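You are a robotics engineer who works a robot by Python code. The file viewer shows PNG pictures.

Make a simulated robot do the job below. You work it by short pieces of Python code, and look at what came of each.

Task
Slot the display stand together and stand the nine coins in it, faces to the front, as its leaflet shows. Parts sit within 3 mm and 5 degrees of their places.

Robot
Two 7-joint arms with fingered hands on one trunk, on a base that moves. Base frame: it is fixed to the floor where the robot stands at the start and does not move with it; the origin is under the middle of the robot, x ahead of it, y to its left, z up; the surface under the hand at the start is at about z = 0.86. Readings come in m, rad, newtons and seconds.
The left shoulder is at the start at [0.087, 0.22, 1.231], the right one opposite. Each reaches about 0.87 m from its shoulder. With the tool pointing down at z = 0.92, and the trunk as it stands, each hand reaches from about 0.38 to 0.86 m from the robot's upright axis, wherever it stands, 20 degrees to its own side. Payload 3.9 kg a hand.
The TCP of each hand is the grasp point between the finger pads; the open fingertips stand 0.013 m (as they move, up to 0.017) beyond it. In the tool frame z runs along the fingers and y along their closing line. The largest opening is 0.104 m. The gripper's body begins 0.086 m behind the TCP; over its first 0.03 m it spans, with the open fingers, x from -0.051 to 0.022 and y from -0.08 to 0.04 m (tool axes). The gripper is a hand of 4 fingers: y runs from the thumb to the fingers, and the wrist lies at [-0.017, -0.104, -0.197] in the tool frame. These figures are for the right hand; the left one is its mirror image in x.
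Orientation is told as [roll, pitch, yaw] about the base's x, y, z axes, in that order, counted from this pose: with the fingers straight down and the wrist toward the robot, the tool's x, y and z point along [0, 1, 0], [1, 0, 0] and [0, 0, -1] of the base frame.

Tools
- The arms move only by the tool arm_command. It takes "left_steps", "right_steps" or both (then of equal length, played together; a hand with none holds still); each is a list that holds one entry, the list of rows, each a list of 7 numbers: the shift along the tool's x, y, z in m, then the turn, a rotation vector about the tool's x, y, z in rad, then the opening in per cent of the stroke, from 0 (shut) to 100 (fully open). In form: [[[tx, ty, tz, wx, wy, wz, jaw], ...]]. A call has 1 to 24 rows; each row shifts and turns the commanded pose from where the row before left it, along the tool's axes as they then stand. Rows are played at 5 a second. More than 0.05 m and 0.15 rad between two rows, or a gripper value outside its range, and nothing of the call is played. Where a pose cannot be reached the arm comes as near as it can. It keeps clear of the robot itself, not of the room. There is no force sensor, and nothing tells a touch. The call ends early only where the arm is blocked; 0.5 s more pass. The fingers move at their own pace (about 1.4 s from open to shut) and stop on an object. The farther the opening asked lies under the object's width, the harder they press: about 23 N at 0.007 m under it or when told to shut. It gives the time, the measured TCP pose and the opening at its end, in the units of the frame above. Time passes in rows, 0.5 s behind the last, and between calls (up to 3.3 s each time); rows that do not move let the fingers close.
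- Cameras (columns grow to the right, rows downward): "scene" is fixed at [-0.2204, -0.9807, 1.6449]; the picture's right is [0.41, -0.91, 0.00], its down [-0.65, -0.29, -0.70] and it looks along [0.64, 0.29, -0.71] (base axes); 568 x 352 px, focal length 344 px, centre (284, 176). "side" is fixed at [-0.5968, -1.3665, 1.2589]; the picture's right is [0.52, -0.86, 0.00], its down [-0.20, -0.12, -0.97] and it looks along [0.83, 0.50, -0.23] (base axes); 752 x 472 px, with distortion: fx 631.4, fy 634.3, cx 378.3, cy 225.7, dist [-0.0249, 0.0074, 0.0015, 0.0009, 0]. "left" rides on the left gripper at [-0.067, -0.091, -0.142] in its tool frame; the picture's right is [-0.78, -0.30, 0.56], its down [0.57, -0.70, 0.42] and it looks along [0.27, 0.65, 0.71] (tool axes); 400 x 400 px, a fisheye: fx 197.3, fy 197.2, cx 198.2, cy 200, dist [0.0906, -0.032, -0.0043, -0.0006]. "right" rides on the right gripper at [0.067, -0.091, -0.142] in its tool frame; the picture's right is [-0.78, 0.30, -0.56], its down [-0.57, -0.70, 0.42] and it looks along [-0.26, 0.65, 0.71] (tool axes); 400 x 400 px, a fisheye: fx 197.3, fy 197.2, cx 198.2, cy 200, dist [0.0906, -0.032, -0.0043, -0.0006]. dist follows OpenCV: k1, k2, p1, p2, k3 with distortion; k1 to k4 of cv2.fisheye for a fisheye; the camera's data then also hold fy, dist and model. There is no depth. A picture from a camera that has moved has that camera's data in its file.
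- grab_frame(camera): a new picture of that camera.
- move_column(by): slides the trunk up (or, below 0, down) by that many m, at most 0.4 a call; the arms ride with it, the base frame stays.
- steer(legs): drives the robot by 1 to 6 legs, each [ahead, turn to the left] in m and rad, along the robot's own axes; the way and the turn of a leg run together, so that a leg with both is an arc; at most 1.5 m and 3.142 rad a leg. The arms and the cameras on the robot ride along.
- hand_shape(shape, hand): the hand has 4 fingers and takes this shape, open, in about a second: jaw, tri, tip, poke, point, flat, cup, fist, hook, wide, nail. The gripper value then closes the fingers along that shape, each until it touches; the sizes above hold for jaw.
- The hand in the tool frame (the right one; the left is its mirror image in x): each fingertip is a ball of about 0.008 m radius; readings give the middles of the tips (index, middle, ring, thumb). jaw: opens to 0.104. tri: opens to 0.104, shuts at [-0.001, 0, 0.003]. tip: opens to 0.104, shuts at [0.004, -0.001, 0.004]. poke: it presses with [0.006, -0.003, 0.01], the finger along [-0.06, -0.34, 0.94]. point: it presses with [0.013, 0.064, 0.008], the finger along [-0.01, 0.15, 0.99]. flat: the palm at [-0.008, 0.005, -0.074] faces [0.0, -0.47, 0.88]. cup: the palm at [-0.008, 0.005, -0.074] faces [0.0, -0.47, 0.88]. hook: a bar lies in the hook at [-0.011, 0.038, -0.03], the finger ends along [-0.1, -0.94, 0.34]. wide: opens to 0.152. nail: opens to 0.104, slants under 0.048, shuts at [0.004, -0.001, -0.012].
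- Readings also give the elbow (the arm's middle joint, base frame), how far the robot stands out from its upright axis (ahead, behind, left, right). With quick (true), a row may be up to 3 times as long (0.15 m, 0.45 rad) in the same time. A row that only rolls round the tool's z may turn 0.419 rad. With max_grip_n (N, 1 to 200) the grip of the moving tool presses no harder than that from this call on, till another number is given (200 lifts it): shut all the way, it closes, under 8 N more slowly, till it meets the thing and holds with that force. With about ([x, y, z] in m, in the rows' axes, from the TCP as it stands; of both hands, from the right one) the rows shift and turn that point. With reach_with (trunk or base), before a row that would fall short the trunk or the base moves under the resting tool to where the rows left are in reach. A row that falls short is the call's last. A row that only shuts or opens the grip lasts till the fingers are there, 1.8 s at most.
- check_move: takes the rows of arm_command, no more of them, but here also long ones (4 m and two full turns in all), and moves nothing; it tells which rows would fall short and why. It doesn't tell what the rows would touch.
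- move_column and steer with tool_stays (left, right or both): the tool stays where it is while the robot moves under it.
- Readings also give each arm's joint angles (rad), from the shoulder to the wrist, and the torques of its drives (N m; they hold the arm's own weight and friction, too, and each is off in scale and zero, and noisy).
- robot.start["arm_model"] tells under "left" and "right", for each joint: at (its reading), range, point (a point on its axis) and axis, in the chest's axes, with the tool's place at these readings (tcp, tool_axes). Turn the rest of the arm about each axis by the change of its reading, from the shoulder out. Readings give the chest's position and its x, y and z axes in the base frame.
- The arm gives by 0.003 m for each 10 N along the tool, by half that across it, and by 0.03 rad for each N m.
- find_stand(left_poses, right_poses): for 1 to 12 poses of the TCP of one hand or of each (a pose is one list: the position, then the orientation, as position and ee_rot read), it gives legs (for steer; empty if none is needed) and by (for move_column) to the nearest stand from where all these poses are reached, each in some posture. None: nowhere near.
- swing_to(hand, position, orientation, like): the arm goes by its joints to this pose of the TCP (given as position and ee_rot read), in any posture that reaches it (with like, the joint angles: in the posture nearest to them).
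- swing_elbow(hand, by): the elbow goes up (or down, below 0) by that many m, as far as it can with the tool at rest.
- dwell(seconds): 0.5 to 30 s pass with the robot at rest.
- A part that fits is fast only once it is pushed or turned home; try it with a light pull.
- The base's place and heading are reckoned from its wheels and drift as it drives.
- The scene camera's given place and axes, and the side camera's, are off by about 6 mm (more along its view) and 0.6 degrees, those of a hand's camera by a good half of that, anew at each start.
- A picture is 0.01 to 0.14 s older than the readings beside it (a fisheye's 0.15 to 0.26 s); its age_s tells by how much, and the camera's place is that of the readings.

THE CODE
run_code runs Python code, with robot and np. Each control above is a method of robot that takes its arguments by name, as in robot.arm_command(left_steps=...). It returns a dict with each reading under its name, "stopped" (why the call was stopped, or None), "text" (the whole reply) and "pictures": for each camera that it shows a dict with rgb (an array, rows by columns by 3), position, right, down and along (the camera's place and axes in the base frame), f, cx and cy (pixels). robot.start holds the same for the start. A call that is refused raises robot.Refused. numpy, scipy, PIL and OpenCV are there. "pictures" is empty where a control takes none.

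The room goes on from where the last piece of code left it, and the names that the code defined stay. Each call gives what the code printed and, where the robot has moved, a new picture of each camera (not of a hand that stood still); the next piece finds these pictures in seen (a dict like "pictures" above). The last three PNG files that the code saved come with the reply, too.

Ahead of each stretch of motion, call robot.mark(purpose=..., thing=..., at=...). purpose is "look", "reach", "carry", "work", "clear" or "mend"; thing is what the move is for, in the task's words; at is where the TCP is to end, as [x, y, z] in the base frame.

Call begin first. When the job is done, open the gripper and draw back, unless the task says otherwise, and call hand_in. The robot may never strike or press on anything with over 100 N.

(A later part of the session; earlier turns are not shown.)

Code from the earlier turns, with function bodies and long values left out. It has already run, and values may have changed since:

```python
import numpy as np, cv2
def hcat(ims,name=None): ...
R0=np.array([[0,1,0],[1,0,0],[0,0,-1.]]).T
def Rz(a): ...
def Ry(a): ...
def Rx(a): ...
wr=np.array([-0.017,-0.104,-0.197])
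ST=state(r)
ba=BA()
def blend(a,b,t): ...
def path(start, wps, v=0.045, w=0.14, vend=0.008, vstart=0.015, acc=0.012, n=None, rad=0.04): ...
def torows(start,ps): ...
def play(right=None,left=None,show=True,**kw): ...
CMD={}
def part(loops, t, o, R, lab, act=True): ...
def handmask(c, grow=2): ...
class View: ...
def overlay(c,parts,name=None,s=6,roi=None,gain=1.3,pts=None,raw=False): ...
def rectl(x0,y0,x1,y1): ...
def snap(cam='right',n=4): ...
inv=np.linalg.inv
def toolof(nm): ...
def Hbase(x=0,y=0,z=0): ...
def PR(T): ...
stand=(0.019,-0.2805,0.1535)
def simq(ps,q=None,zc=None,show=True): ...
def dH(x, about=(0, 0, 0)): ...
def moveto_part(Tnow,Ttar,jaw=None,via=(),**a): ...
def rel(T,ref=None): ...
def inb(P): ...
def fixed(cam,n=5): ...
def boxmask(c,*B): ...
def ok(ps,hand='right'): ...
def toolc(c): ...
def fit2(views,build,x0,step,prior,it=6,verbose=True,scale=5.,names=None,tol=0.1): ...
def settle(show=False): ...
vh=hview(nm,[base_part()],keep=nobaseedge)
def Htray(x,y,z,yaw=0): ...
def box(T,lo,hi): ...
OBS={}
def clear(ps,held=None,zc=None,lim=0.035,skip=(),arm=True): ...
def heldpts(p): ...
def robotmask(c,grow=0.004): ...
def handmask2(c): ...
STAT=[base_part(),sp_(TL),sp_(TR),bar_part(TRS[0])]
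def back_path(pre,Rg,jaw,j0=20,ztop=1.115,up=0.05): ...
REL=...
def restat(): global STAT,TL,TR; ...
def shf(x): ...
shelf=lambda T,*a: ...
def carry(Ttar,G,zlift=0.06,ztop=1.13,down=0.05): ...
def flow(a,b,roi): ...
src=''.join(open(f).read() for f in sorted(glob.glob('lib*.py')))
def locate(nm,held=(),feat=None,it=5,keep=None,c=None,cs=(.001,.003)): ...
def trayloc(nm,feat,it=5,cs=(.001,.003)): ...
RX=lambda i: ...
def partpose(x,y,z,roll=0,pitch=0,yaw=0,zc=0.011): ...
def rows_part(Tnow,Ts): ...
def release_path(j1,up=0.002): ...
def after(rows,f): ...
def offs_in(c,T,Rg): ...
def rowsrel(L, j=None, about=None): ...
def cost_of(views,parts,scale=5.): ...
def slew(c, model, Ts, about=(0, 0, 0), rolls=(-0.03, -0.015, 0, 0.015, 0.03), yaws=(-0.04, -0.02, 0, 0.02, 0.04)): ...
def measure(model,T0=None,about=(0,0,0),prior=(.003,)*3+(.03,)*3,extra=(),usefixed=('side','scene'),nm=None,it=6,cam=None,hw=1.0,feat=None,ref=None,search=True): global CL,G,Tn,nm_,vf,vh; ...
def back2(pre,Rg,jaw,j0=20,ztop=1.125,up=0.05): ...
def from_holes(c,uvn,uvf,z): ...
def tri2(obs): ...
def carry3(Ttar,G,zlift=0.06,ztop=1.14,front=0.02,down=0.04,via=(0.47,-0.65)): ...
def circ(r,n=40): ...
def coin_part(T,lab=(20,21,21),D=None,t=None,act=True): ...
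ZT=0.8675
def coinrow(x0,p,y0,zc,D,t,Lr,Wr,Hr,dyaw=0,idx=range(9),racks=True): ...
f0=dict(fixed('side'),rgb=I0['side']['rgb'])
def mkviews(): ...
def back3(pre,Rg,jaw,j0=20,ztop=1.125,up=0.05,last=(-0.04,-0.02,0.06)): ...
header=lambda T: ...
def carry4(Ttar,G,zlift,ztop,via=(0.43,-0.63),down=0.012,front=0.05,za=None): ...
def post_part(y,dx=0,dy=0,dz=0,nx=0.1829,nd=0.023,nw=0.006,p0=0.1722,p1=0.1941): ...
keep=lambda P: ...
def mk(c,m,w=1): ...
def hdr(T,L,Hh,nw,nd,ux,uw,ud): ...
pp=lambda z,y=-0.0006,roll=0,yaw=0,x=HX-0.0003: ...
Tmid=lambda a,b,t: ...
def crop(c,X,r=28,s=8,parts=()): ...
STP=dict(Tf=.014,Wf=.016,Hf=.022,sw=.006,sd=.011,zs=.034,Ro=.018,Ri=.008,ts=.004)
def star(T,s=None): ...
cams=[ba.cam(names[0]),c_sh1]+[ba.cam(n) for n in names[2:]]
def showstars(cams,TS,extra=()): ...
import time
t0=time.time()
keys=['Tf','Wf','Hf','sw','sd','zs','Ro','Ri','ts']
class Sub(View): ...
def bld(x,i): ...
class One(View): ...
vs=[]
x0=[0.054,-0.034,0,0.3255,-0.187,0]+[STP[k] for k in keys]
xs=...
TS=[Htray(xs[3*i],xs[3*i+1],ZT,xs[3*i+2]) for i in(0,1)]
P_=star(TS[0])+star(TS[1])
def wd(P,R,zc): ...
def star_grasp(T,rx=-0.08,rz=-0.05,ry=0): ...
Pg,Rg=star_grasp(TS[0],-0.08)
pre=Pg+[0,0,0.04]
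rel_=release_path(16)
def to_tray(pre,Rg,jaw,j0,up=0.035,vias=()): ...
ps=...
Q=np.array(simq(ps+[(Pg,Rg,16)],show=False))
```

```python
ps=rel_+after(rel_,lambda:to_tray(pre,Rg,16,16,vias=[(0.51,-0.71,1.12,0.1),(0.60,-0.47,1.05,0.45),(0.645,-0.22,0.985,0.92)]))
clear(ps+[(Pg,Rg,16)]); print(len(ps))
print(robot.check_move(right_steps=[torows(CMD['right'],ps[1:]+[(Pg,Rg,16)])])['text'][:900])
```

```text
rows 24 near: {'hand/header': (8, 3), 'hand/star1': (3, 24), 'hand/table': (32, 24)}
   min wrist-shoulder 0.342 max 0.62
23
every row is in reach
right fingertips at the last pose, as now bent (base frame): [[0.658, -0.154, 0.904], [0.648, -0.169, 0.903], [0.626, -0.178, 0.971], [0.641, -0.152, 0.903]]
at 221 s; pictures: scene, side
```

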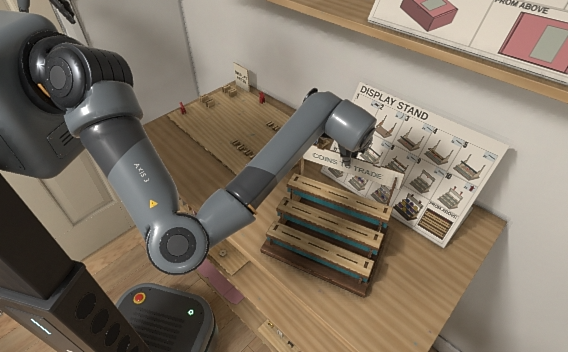

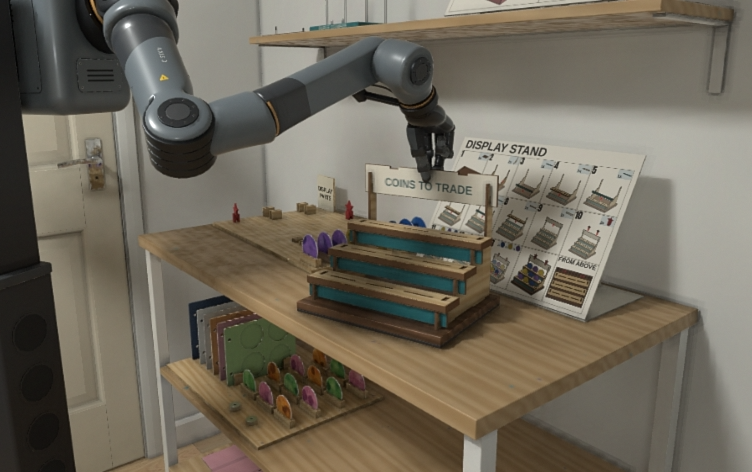

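```python
ps=rel_+after(rel_,lambda:to_tray(pre,Rg,16,16,up=0.045,vias=[(0.51,-0.71,1.125,0.1),(0.60,-0.47,1.05,0.45),(0.645,-0.22,0.985,0.92)]))
print([np.round(inb(p[0][None])[0]*1e3).tolist() for p in ps[:7]])
robot.mark(purpose="clear",thing="header",at=ps[3][0].tolist())
play(right=ps[:2],show=False)
robot.mark(purpose="reach",thing="first star",at=Pg.tolist())
play(right=ps[2:]); settle()
THUMB=(176,240,215,282)
nm=snap(); c=ba.cam(nm)
overlay(c,star(TS[0]),'a.png',s=8,roi=(130,170,270,300),gain=1.5)
f=fixed('side'); overlay(f,STAT+star(TS[0]),'b.png',s=4,roi=(180,110,520,350))
```

```text
[[95.0, -4.0, 204.0], [95.0, -4.0, 205.0], [95.0, -4.0, 225.0], [102.0, 9.0, 248.0], [122.0, 45.0, 249.0], [144.0, 83.0, 248.0], [164.0, 121.0, 246.0]]
right t 226.9 pos [ 0.6499 -0.157   0.9486] rpy [-0.002, -0.078, -0.475] w 0.0161 | off mm [-2.   2.9  2.6] mrad [2.7 0.8 6.1]
   q [0.824, -0.024, -0.99, 0.93, -0.04, -1.468, 1.698] elbow [0.3331, -0.3957, 1.1723] chest 1.363 tau [21.17, -2.09, 5.75, 4.12, -1.28, 0.11, 0.12]
   tips [[0.0087, 0.0164, 0.0036], [-0.0108, 0.0164, 0.0039], [-0.0294, -0.0066, -0.0546], [0.0, -0.0174, 0.003]]
at 227 s; pictures: scene, right, side, a.png, b.png
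```

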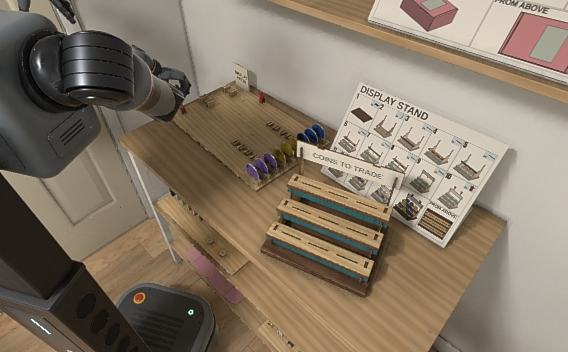

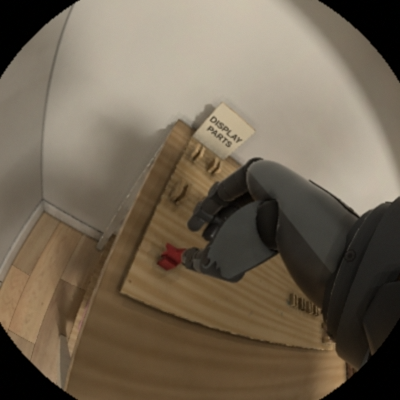

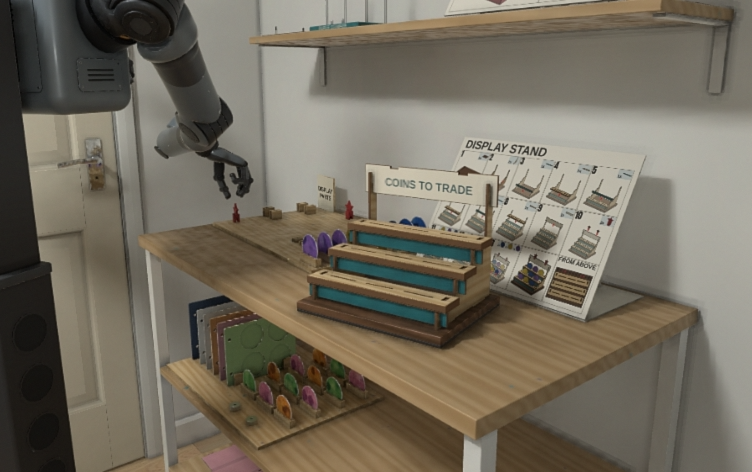

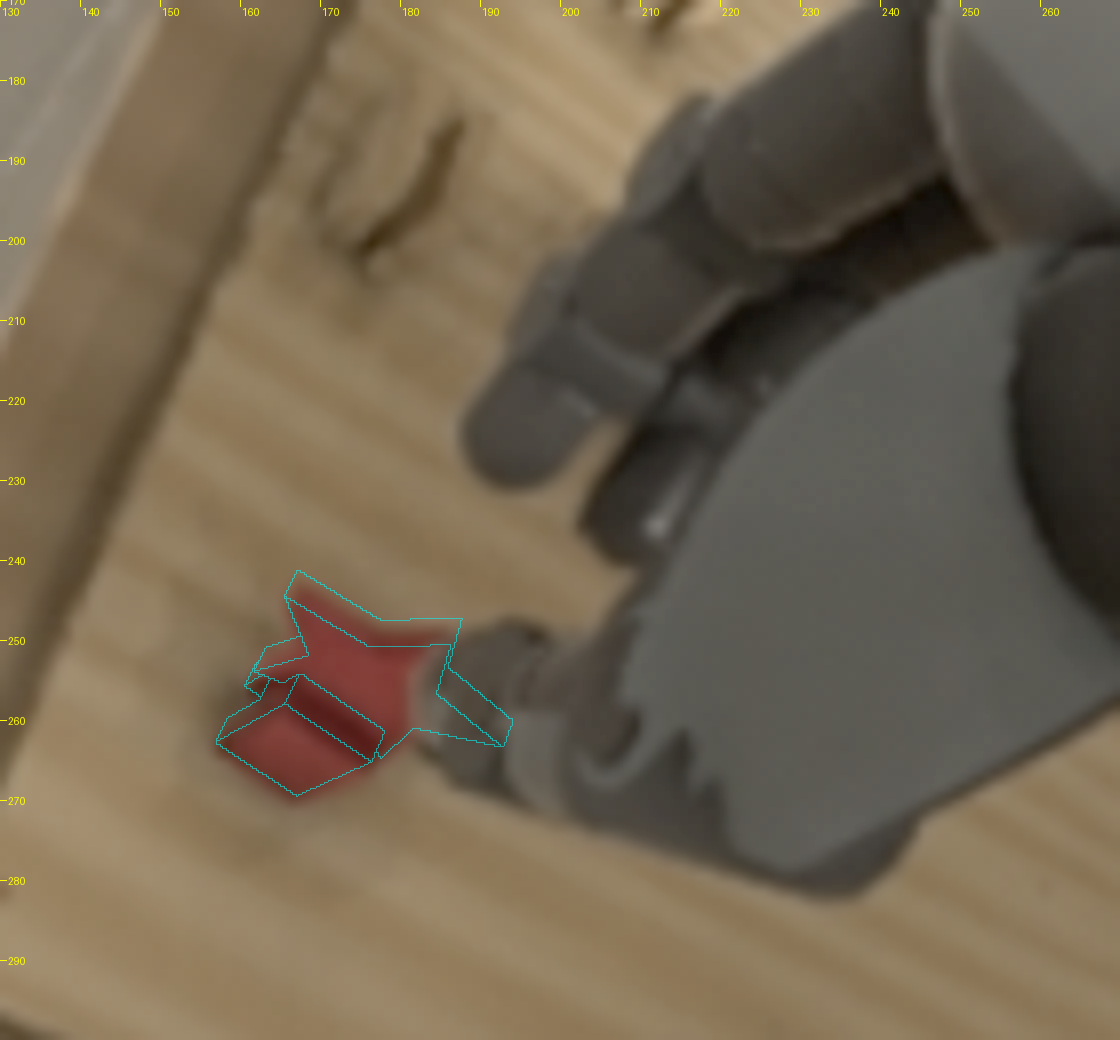

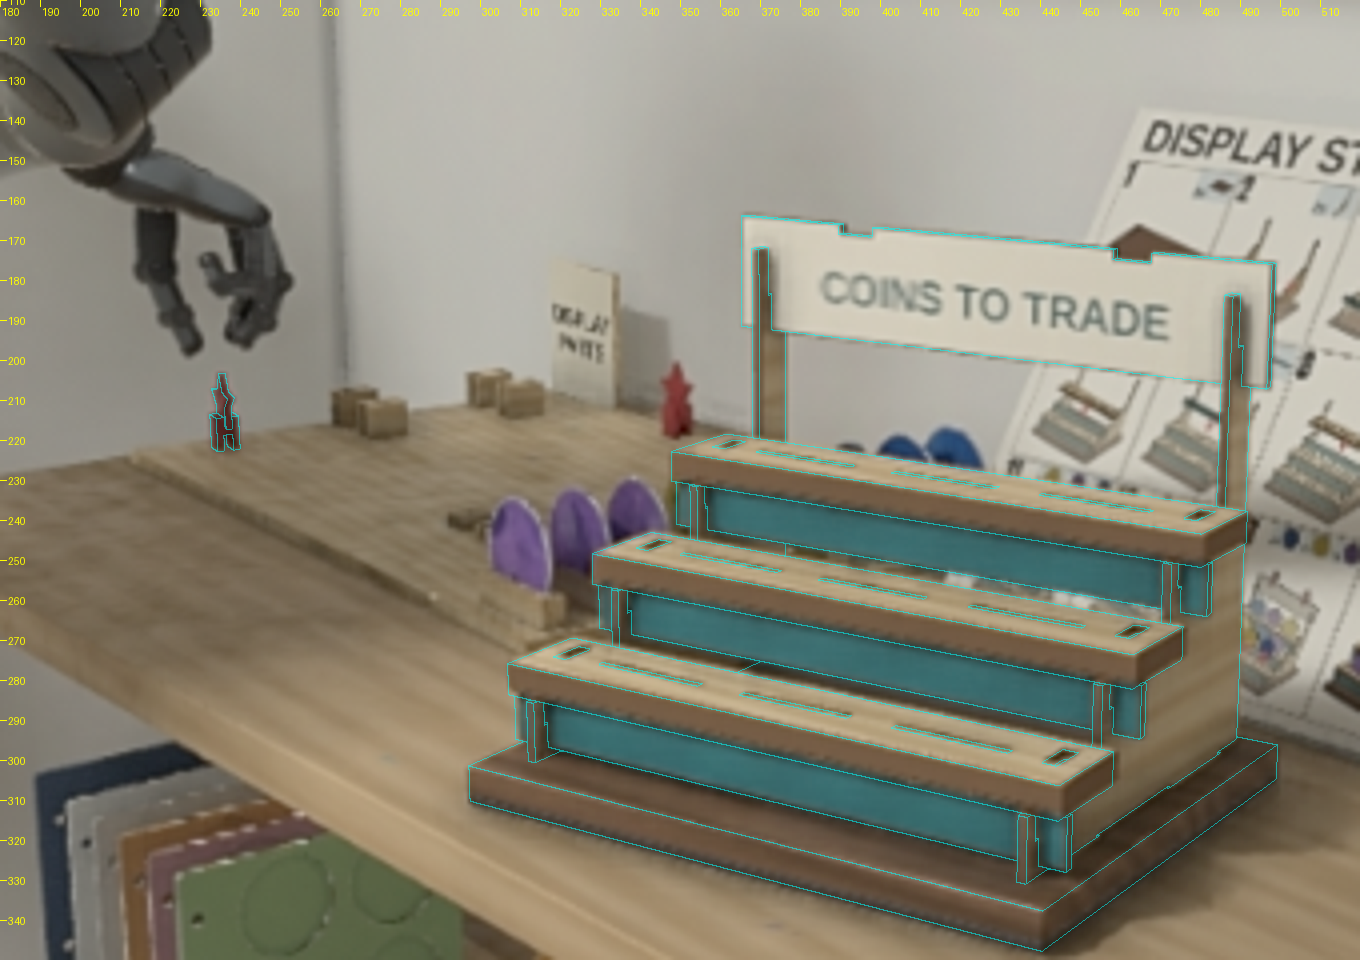

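```python
def thumbmask(c,poly):
    m=np.zeros((400,400),np.uint8); cv2.fillPoly(m,[np.array(poly,np.int32)],1); return m>0
TH_open=[(180,252),(184,249),(192,245),(205,246),(230,240),(230,285),(205,277),(186,271),(179,264)]
v=View(c,[],mask=handmask(c,2)|thumbmask(c,TH_open))
x,sd=fit2([v],lambda x:star(TS[0]@dH([x[0],x[1],x[2],0,0,x[3]])),np.zeros(4),[.0004]*3+[.02],[.002,.002,.0012,.06],it=7)
Tsn=TS[0]@dH([x[0],x[1],x[2],0,0,x[3]]); e=offs_in(c,Tsn,Rg); print(e*1e3)
overlay(c,star(Tsn),'a.png',s=12,roi=(145,225,215,285),gain=1.6)
f_prof=f; T_prof=toolof(nm); tips_prof=ST['right_fingertips']
g=[part([rectl(y,-z,y+.01,-z+.01)],0.0001,T_prof[:3,3]+T_prof[:3,0]*-0.011,T_prof[:3,:3]@np.array([[0,1,0],[0,0,1],[1,0,0.]]).T,(1,1,1)) for y in np.arange(-.06,.06,.02) for z in np.arange(0,.11,.02)]
overlay(f,g,'b.png',s=14,roi=(195,140,270,210),gain=1.8)
```

```text
it 5 rms [2.5] -1.84(0.51) -0.27(0.34) 0.71(0.94) -27.13(17.12)
tool in part frame: seen [-1.8   4.59 80.51  1.32  3.1   7.45]  cmd [ 1.44  2.31 77.77 -0.   -0.   -0.  ]
[-3.2419  2.2787  2.7401]
at 227 s; pictures: a.png, b.png
```

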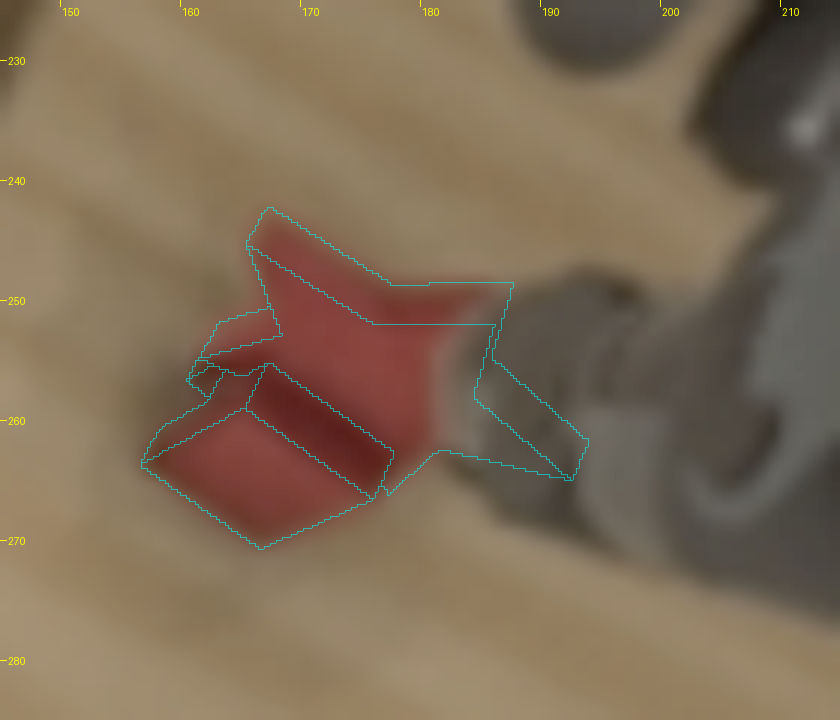

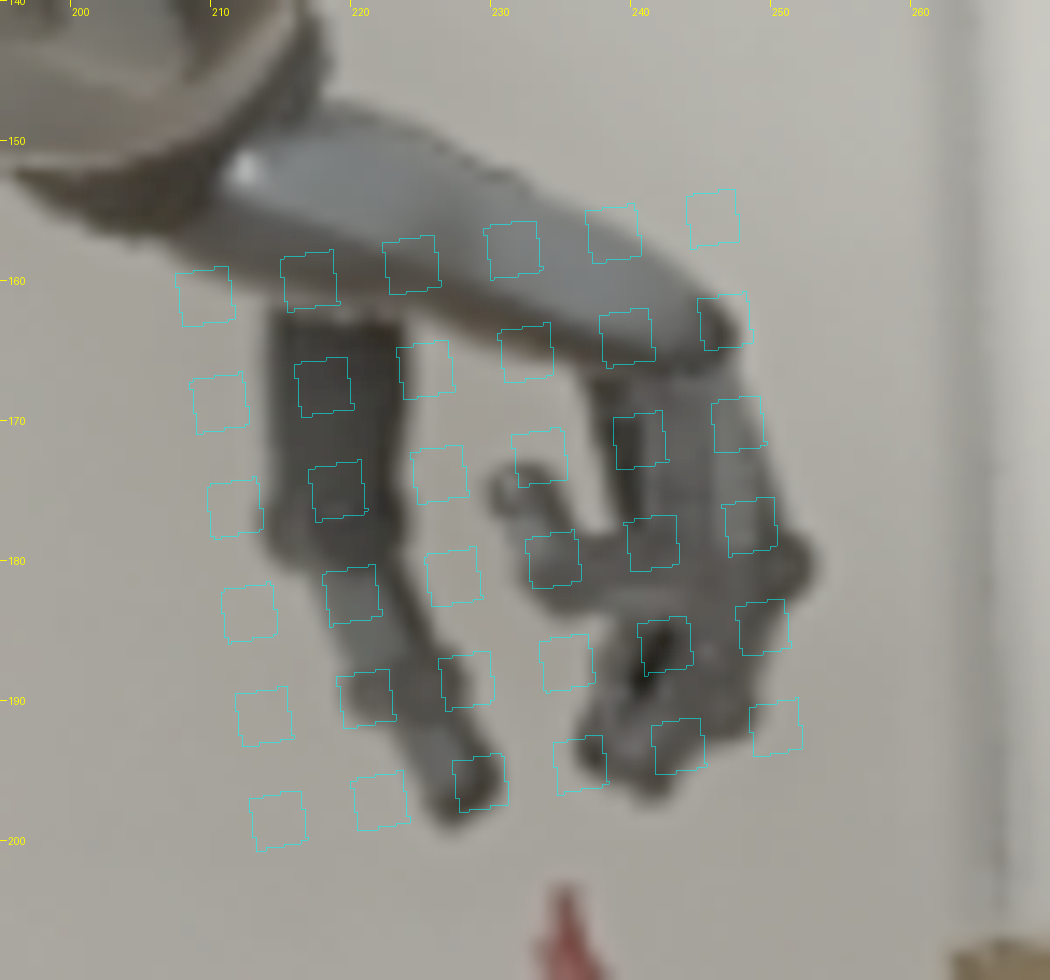

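```python
Pd,Rg=star_grasp(Tsn@dH([0,0,0,0,0,0.01]),-0.08); Pg=Pd-Tsn[:3,:3]@np.array([-3.0,2.3,1.0])*1e-3
ps=path(CMD['right'],[(Pg+[0,0,0.02],Rg,16),(Pg,Rg,16)],v=0.014)+[(Pg,Rg,16),(Pg,Rg,0)]
robot.mark(purpose="reach",thing="first star",at=Pg.tolist())
print(len(ps)); play(right=ps); settle()
nm=snap(); c=ba.cam(nm)
overlay(c,star(Tsn),'a.png',s=11,roi=(150,200,250,290),gain=1.6)
f=fixed('side'); f_prof2=f; T_prof2=toolof(nm); tips_prof2=ST['right_fingertips']
overlay(f,star(Tsn),'b.png',s=14,roi=(195,155,270,228),gain=1.8)
```

```text
5
right t 230.1 pos [ 0.6483 -0.1589  0.9057] rpy [-0.003, -0.078, -0.492] w 0.0 | off mm [-3.2  3.8  0. ] mrad [1.8 1.2 6.2]
   q [0.864, -0.033, -1.141, 0.799, 0.077, -1.37, 1.817] elbow [0.3335, -0.3911, 1.1783] chest 1.3627 tau [21.28, -2.5, 5.37, 3.72, -1.32, 0.02, 0.16]
   tips [[0.0074, 0.0085, 0.0041], [-0.0107, 0.0082, 0.0032], [-0.0305, -0.0063, -0.0624], [-0.0014, -0.0087, 0.0024]]
at 231 s; pictures: scene, right, side, a.png, b.png
```

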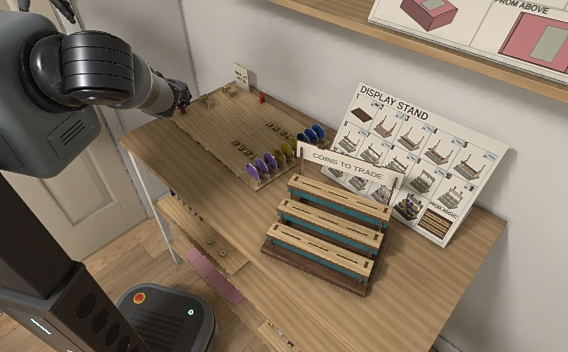

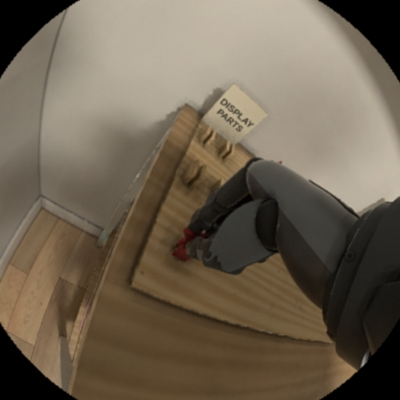

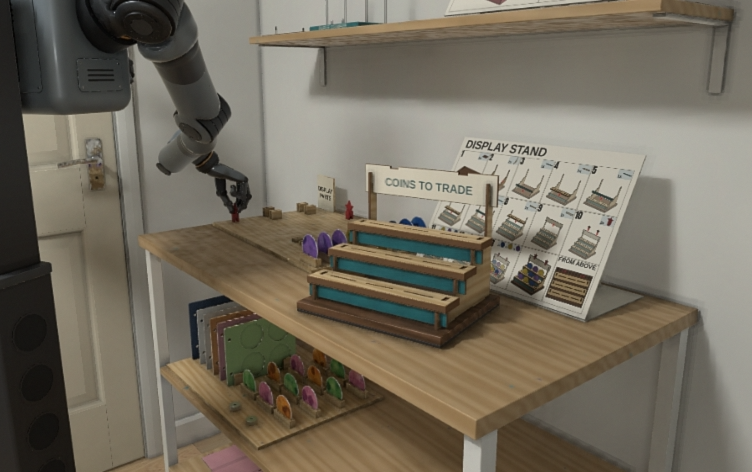

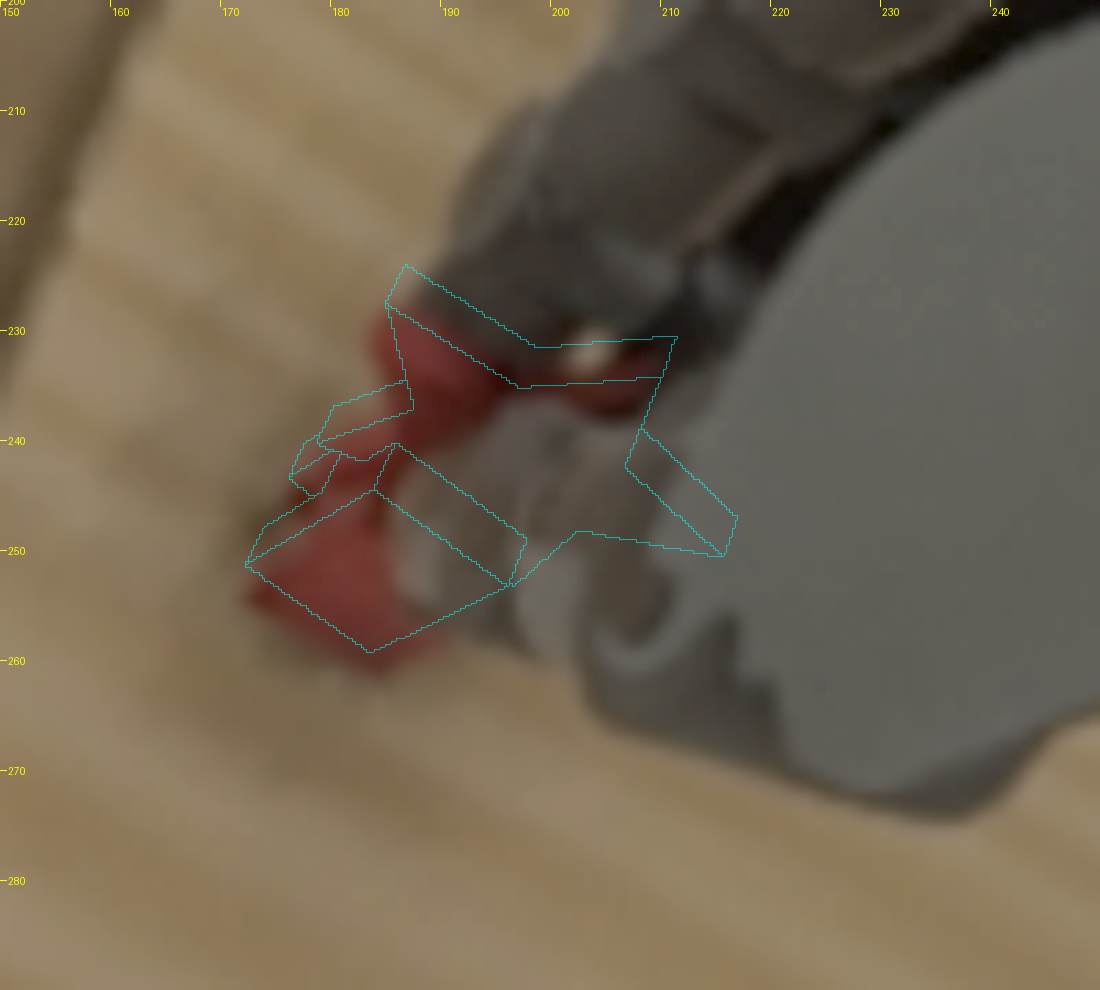

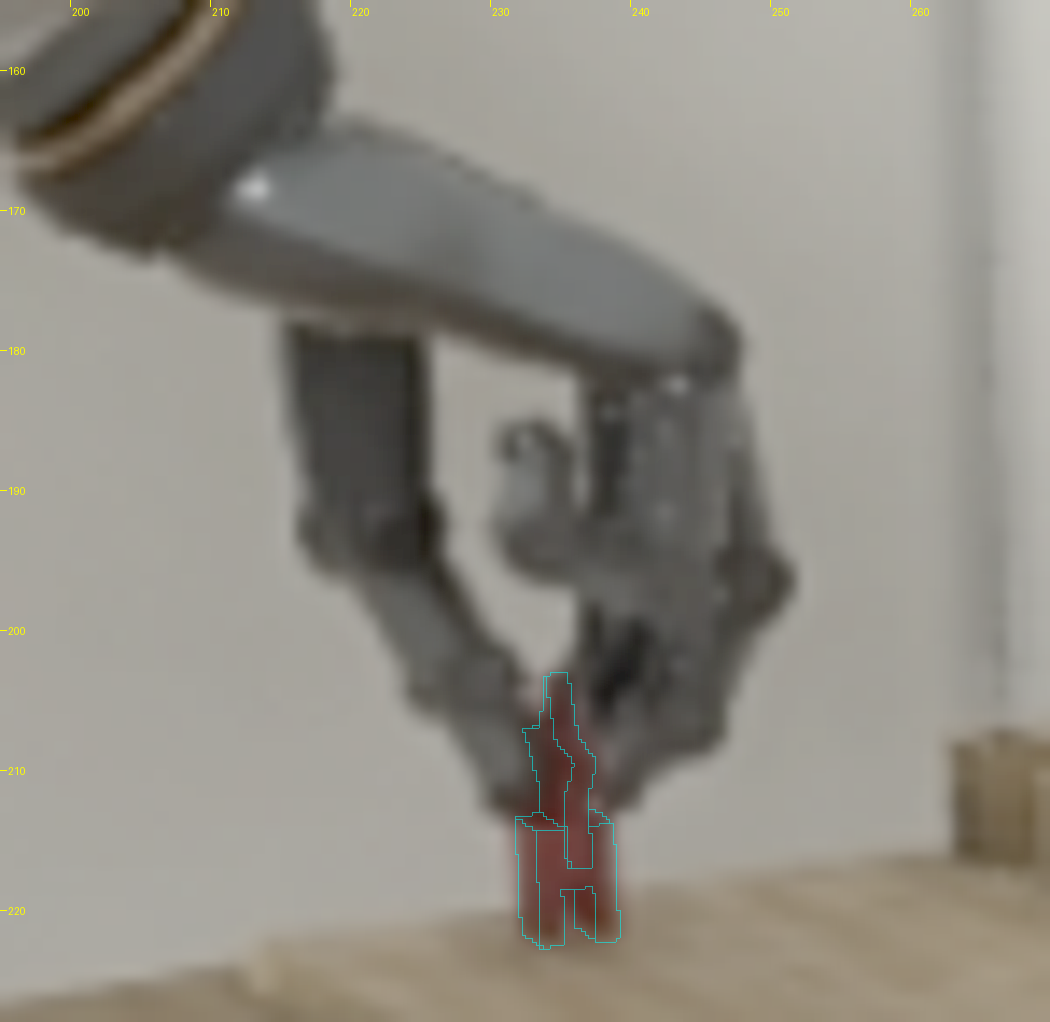

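```python
TH_closed=[(185,247),(189,241),(197,235.5),(203,238),(211,236),(216,226),(240,200),(260,200),(260,280),(204,268),(197,261),(186,257)]
HM2=handmask2
def handmask2(c): return (thumbmask(c,TH_closed)|(handmask(c,3)&~boxmask(c,(165,215,216,262)))) if STARMODE else HM2(c)
STARMODE=True
v=View(c,[],mask=handmask2(c)); vs_=View(f,[],mask=robotmask(f,0.0),w=0.5)
Ti=Tsn@dH([-0.002,0,0,0,0,0]); ab=(0,0,0.0355)
x,sd=fit2([v],lambda x:star(Ti@dH(x,ab)),np.zeros(6),[.0004]*3+[.01]*3,[.0015,.0015,.0015,.03,.06,.05],it=8)
Tn=Ti@dH(x,ab); G=inv(toolc(c))@Tn; print(np.round(G,4), np.round(G@[0,0,.0355,1],4))
overlay(c,star(Tn),'a.png',s=11,roi=(150,200,250,290),gain=1.6)
THD=Hbase()@REL[-1][1]
def starT(y,z): return Hbase(0.0933+0.008*0.045,y,z)
Tt_=starT(-0.0703-0.001,0.2136+0.008)
def from_tray(Ttar,G,vias,zlift=0.05,down=0.02):
    P0,R0_,j=CMD['right']; Ph,Rh=PR(Ttar@inv(G)); mid=lambda t:blend((P0,R0_,0),(Ph,Rh,0),t)[1]
    return ([(P0+[0,0,zlift],R0_,j,0.025,0.03)] if zlift else [])+[(np.array(v[:3],float),mid(v[3]),j,None,0.08) for v in vias]+[(Ph+[0,0,down],Rh,j,None,0.03),(Ph,Rh,j,0.015)]
ps=path(CMD['right'],from_tray(Tt_,G,[(0.60,-0.42,1.05,0.4),(0.50,-0.72,1.16,0.9)]))
hp_=np.concatenate([heldpts(p) for p in star(G)]); OBS.pop('star1'); clear(ps,hp_); print(len(ps))
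```

```text
it 6 rms [2.9] -1.01(0.84) -0.26(0.44) -0.45(1.11) -16.15(10.64) 6.94(14.46) 31.51(27.62)
[[-0.0353  0.9993  0.0146 -0.0023]
 [ 0.9959  0.0339  0.0839 -0.0026]
 [ 0.0833  0.0175 -0.9964  0.0385]
 [ 0.      0.      0.      1.    ]] [-0.0018  0.0004  0.0031  1.    ]
rows 23 near: {'part/table': (13, 1), 'part/header': (8, 23)}
   min wrist-shoulder 0.325 max 0.616
23
at 231 s; pictures: a.png
```

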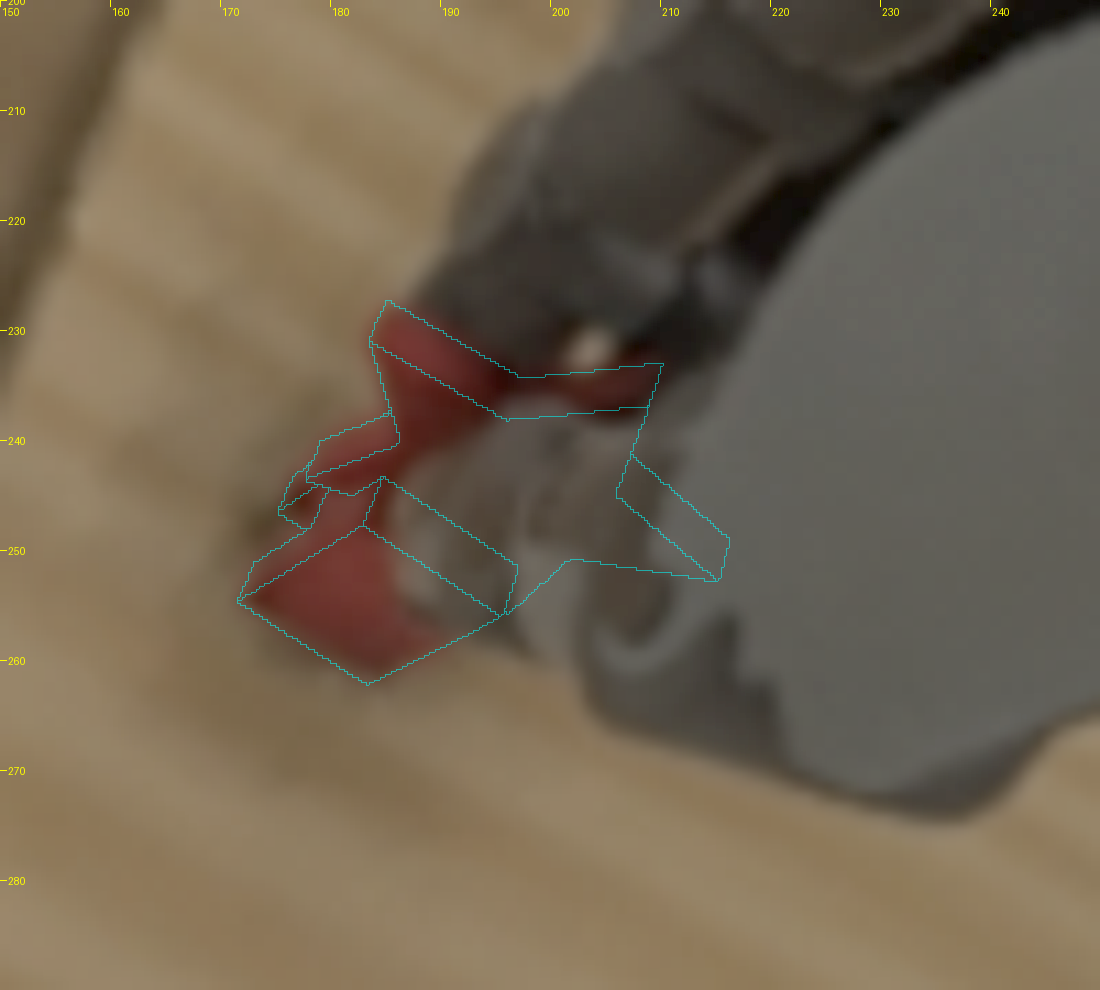

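```python
ps=path(CMD['right'],from_tray(Tt_,G,[(0.62,-0.45,1.045,0.4),(0.495,-0.735,1.155,0.9)]))
clear(ps,hp_)
robot.mark(purpose="carry",thing="first star",at=ps[-1][0].tolist())
play(right=ps); settle()
RM=robotmask
def robotmask(c,grow=None): return RM(c,0.001 if STARMODE else 0.004) if grow is None else RM(c,grow)
x=measure(star,about=(0,0,0.0355),prior=(.0015,)*3+(.03,.05,.04),search=False)
def showS(): 
    overlay(vh.c,STAT+star(Tn),'a.png',s=9,roi=(130,195,250,300),gain=1.5)
    X=(Tn@[0,0,.015,1])[:3]; hcat([crop(v.c,X,r,s,STAT+star(Tn)) for v,r,s in zip(vf,(28,18),(13,15))],'b.png')
showS()
```

```text
rows 23 near: {'part/table': (13, 1), 'part/header': (8, 23)}
   min wrist-shoulder 0.339 max 0.616
right t 235.7 pos [ 0.4036 -0.9266  1.1409] rpy [0.018, -0.083, -0.018] w 0.0 | off mm [-2.7  2.5  2. ] mrad [3.4 0.9 1.5]
   q [-0.791, 0.935, 1.007, 1.791, 1.506, -1.143, -0.372] elbow [-0.0004, -0.7401, 1.2681] chest 1.3632 tau [-2.59, 11.46, 12.46, 2.59, -0.6, 0.64, 0.12]
   tips [[0.0072, 0.0068, 0.0041], [-0.0107, 0.0082, 0.0032], [-0.0299, -0.0052, -0.064], [-0.0014, -0.0087, 0.0024]]
it 4 rms [3.3] 
   cam [-1.  -0.9  0.3  1.  -3.4  1.4]
pred [ 89.84 -68.03 224.54   5.58  -0.04   1.42] tool-reading [ 0.5  1.2 -0.3]
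<string>:46: RuntimeWarning: invalid value encountered in scalar divide
it 4 rms [3.8, 5.3, nan] 0.05(0.29) -0.22(0.22) -0.32(0.21) 6.83(8.03) -9.39(9.03) 30.77(13.57)
pose [ 90.22 -67.99 224.22  12.42  -9.51  32.16]
at 236 s; pictures: scene, right, side, a.png, b.png
```

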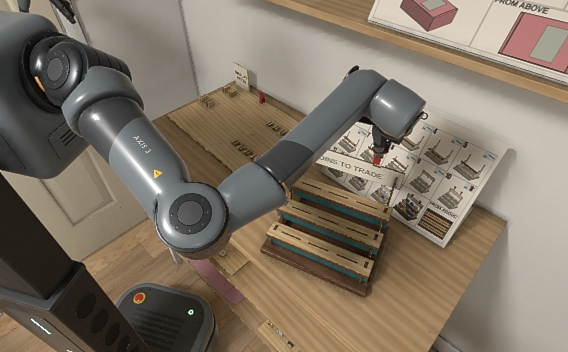

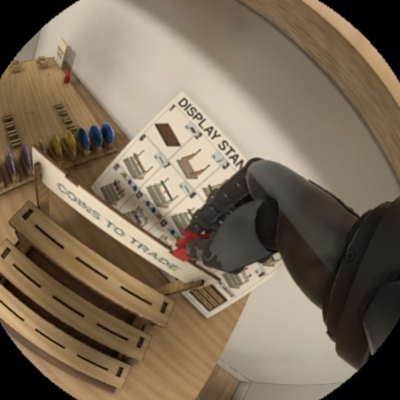

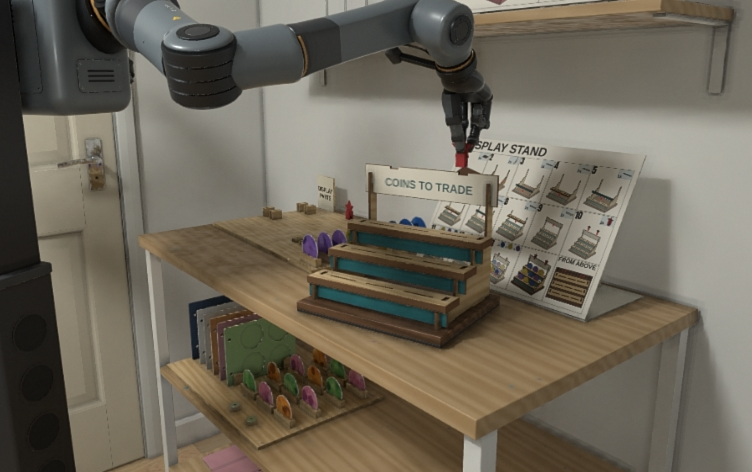

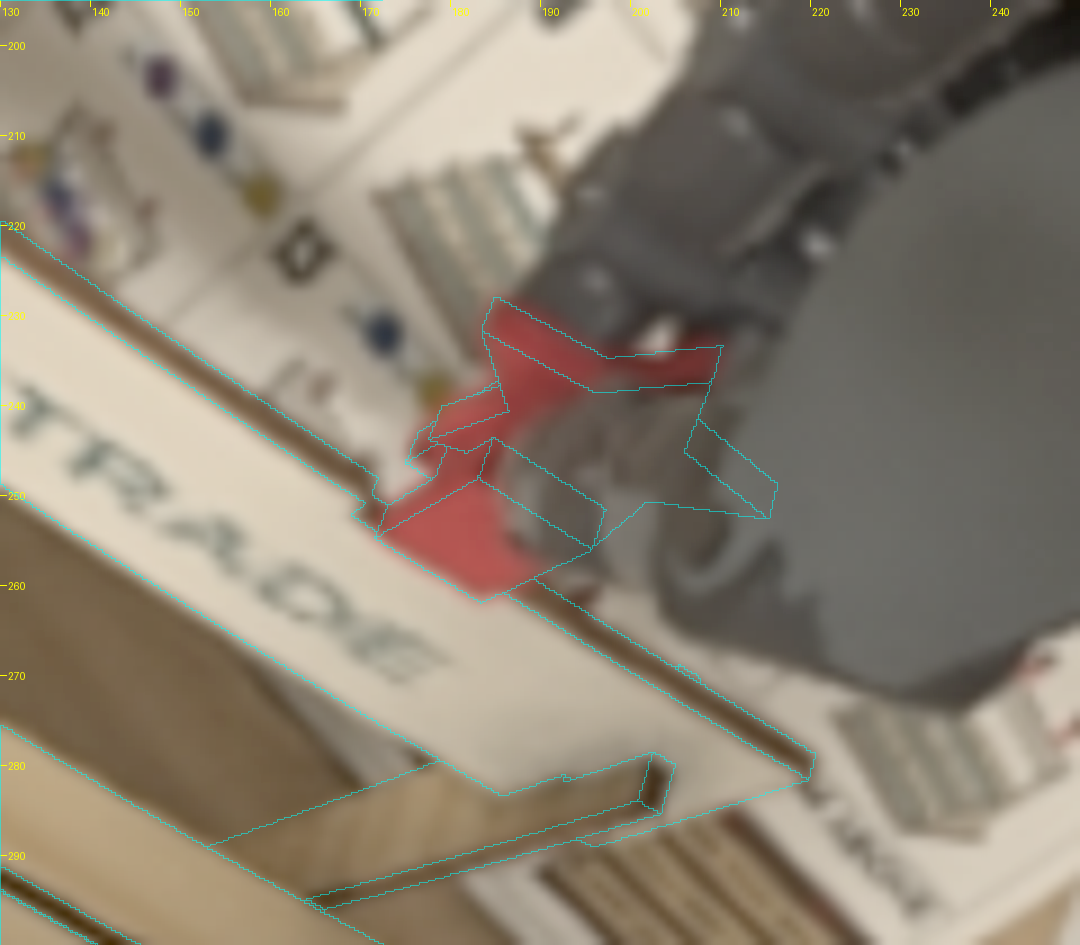

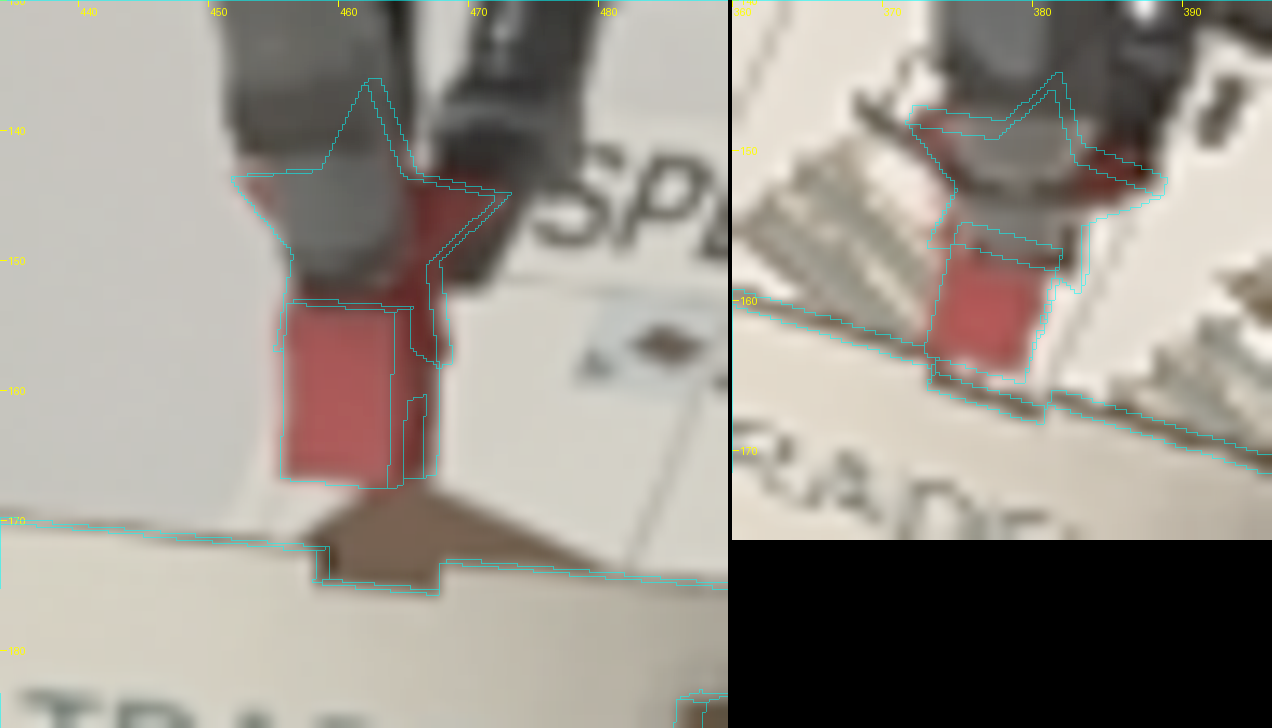

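```python
import inspect
print(rel(Tn,Hbase()))
Ttar=starT(-0.0703,0.2155)
ps=moveto_part(Tn,Ttar,n=3)
for p in ps: print(np.round(p[0],4))
print(np.round(CMD['right'][0],4))
robot.mark(purpose='carry',thing='red star',at=list(map(float,ps[-1][0])))
r=play(right=ps)
settle()
measure(star,about=(0,0,0.0355),prior=(.0015,)*3+(.03,.05,.04),search=False,ref=CL,usefixed=('side',))
print(rel(Tn,Hbase()))
showS()
```

```text
[ 90.22 -67.99 224.22  12.42  -9.51  32.16]
[ 0.4077 -0.93    1.1353]
[ 0.409  -0.9308  1.1323]
[ 0.4099 -0.9313  1.1302]
[ 0.4063 -0.9291  1.1389]
right t 237.0 pos [ 0.4067 -0.928   1.1328] rpy [0.007, -0.074, -0.047] w 0.0 | off mm [-3.2  3.3  2.6] mrad [ 4.6 -0.   3.8]
   q [-0.787, 0.939, 0.976, 1.791, 1.464, -1.115, -0.335] elbow [0.001, -0.7435, 1.2666] chest 1.3631 tau [-1.35, 12.28, 12.22, 2.6, -0.65, 0.75, 0.13]
   tips [[0.0072, 0.0068, 0.0041], [-0.0107, 0.0082, 0.0032], [-0.0299, -0.0052, -0.064], [-0.0012, -0.0083, 0.0029]]
track n 46627 corr 0.96 [ 1.08 -0.33  0.59 -0.08  0.1   0.51] +- [0.03 0.02 0.03 0.11 0.15 0.1 ]
it 3 rms [3.2] 
   cam [ 0.  -0.1  0.  -1.  -0.5 -0.3]
pred [ 95.16 -70.76 215.99   1.31   0.5    3.01] tool-reading [ 1.  -0.8  0.5]
it 6 rms [3.7, 5.2] 0.16(0.28) 0.14(0.22) -0.20(0.20) -4.06(8.46) 1.07(8.87) 7.67(11.97)
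pose [ 95.28 -70.77 215.8   -2.75   1.56  10.67]
[ 95.28 -70.77 215.8   -2.75   1.56  10.67]
at 238 s; pictures: scene, right, side, a.png, b.png
```

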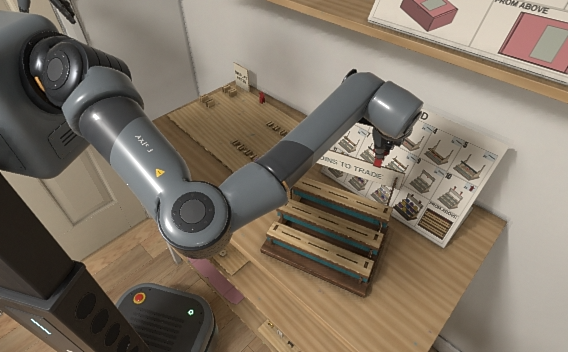

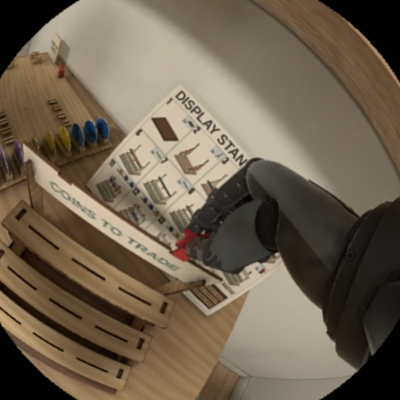

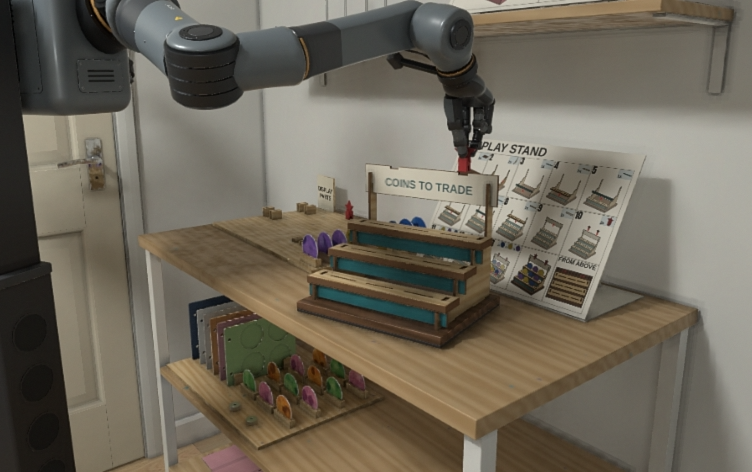

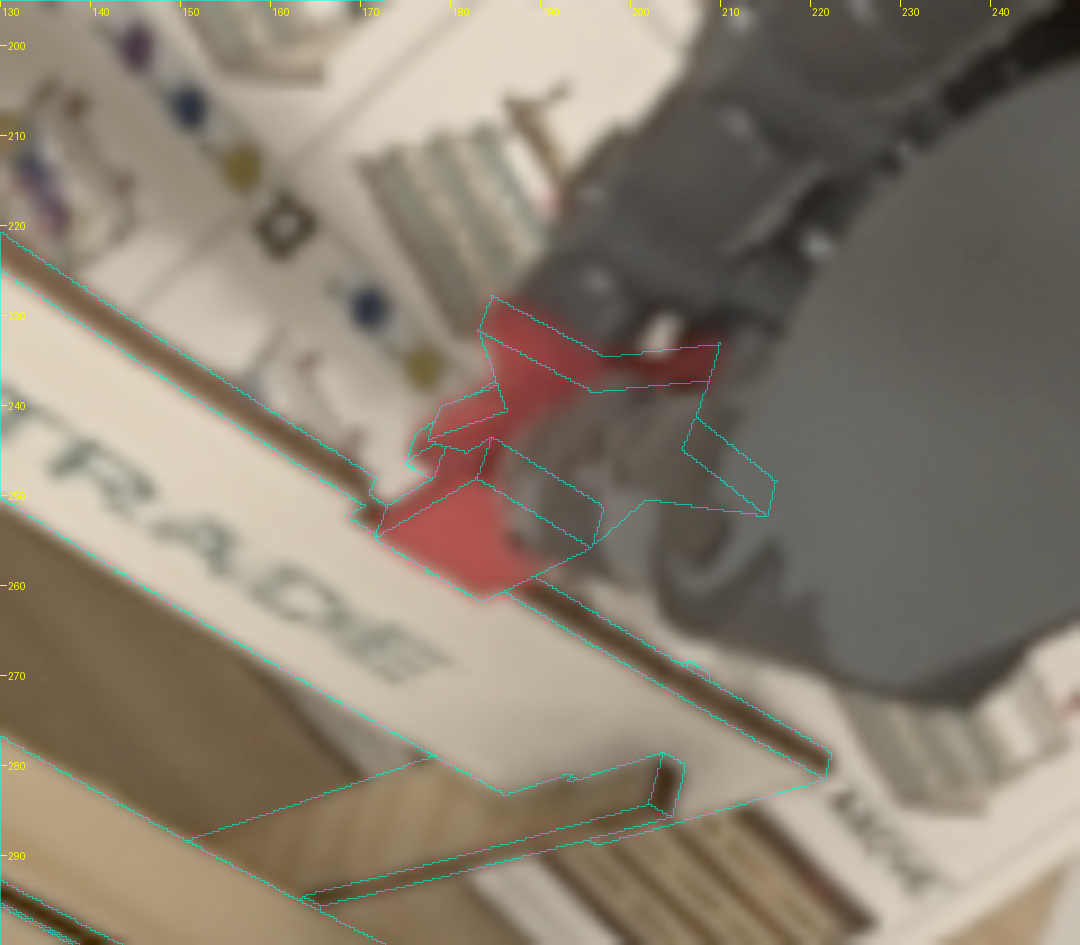

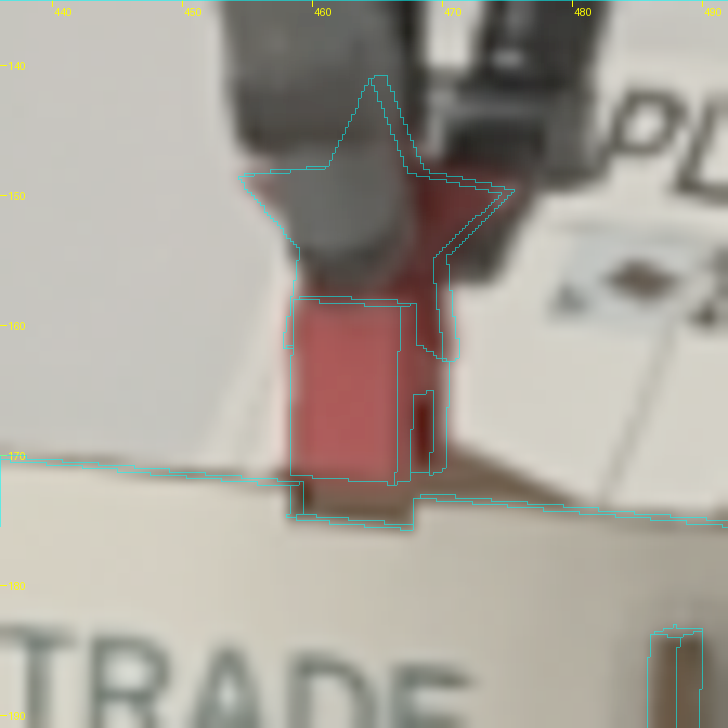

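```python
ps=rowsrel([(-1.2,0.5,-2.0),(-1.8,0.5,-5.0)])
robot.mark(purpose='carry',thing='red star',at=list(map(float,ps[-1][0])))
r=play(right=ps)
settle()
measure(star,about=(0,0,0.0355),prior=(.0015,)*3+(.03,.05,.04),search=False,ref=CL,usefixed=('side',))
print(rel(Tn,Hbase()))
showS()
```

```text
right t 238.9 pos [ 0.4061 -0.928   1.1265] rpy [0.007, -0.074, -0.047] w 0.0 | off mm [-2.   2.7  1.3] mrad [ 4.6 -0.   3.8]
   q [-0.798, 0.937, 0.962, 1.792, 1.466, -1.093, -0.337] elbow [-0.0005, -0.7409, 1.2703] chest 1.3638 tau [-1.38, 12.38, 12.14, 2.39, -0.62, 0.73, 0.19]
   tips [[0.0072, 0.0068, 0.0041], [-0.0107, 0.0082, 0.0032], [-0.0299, -0.0052, -0.064], [-0.0012, -0.0083, 0.0029]]
track n 48540 corr 0.98 [ 0.81 -0.18  0.95 -1.38 -1.8   0.22] +- [0.02 0.02 0.02 0.1  0.13 0.09]
it 1 rms [3.2] 
   cam [ 0.   0.  -0.1  0.2  0.3  0. ]
pred [ 94.54 -69.92 210.44  -2.96   1.56  10.59] tool-reading [ 0.9 -0.8 -0. ]
it 3 rms [3.7, 5.1] -0.00(0.28) 0.02(0.20) 0.34(0.19) 6.86(7.71) 3.80(9.06) -9.60(12.91)
pose [ 94.4  -69.65 210.78   3.88   5.38   0.98]
[ 94.4  -69.65 210.78   3.88   5.38   0.98]
at 239 s; pictures: scene, right, side, a.png, b.png
```

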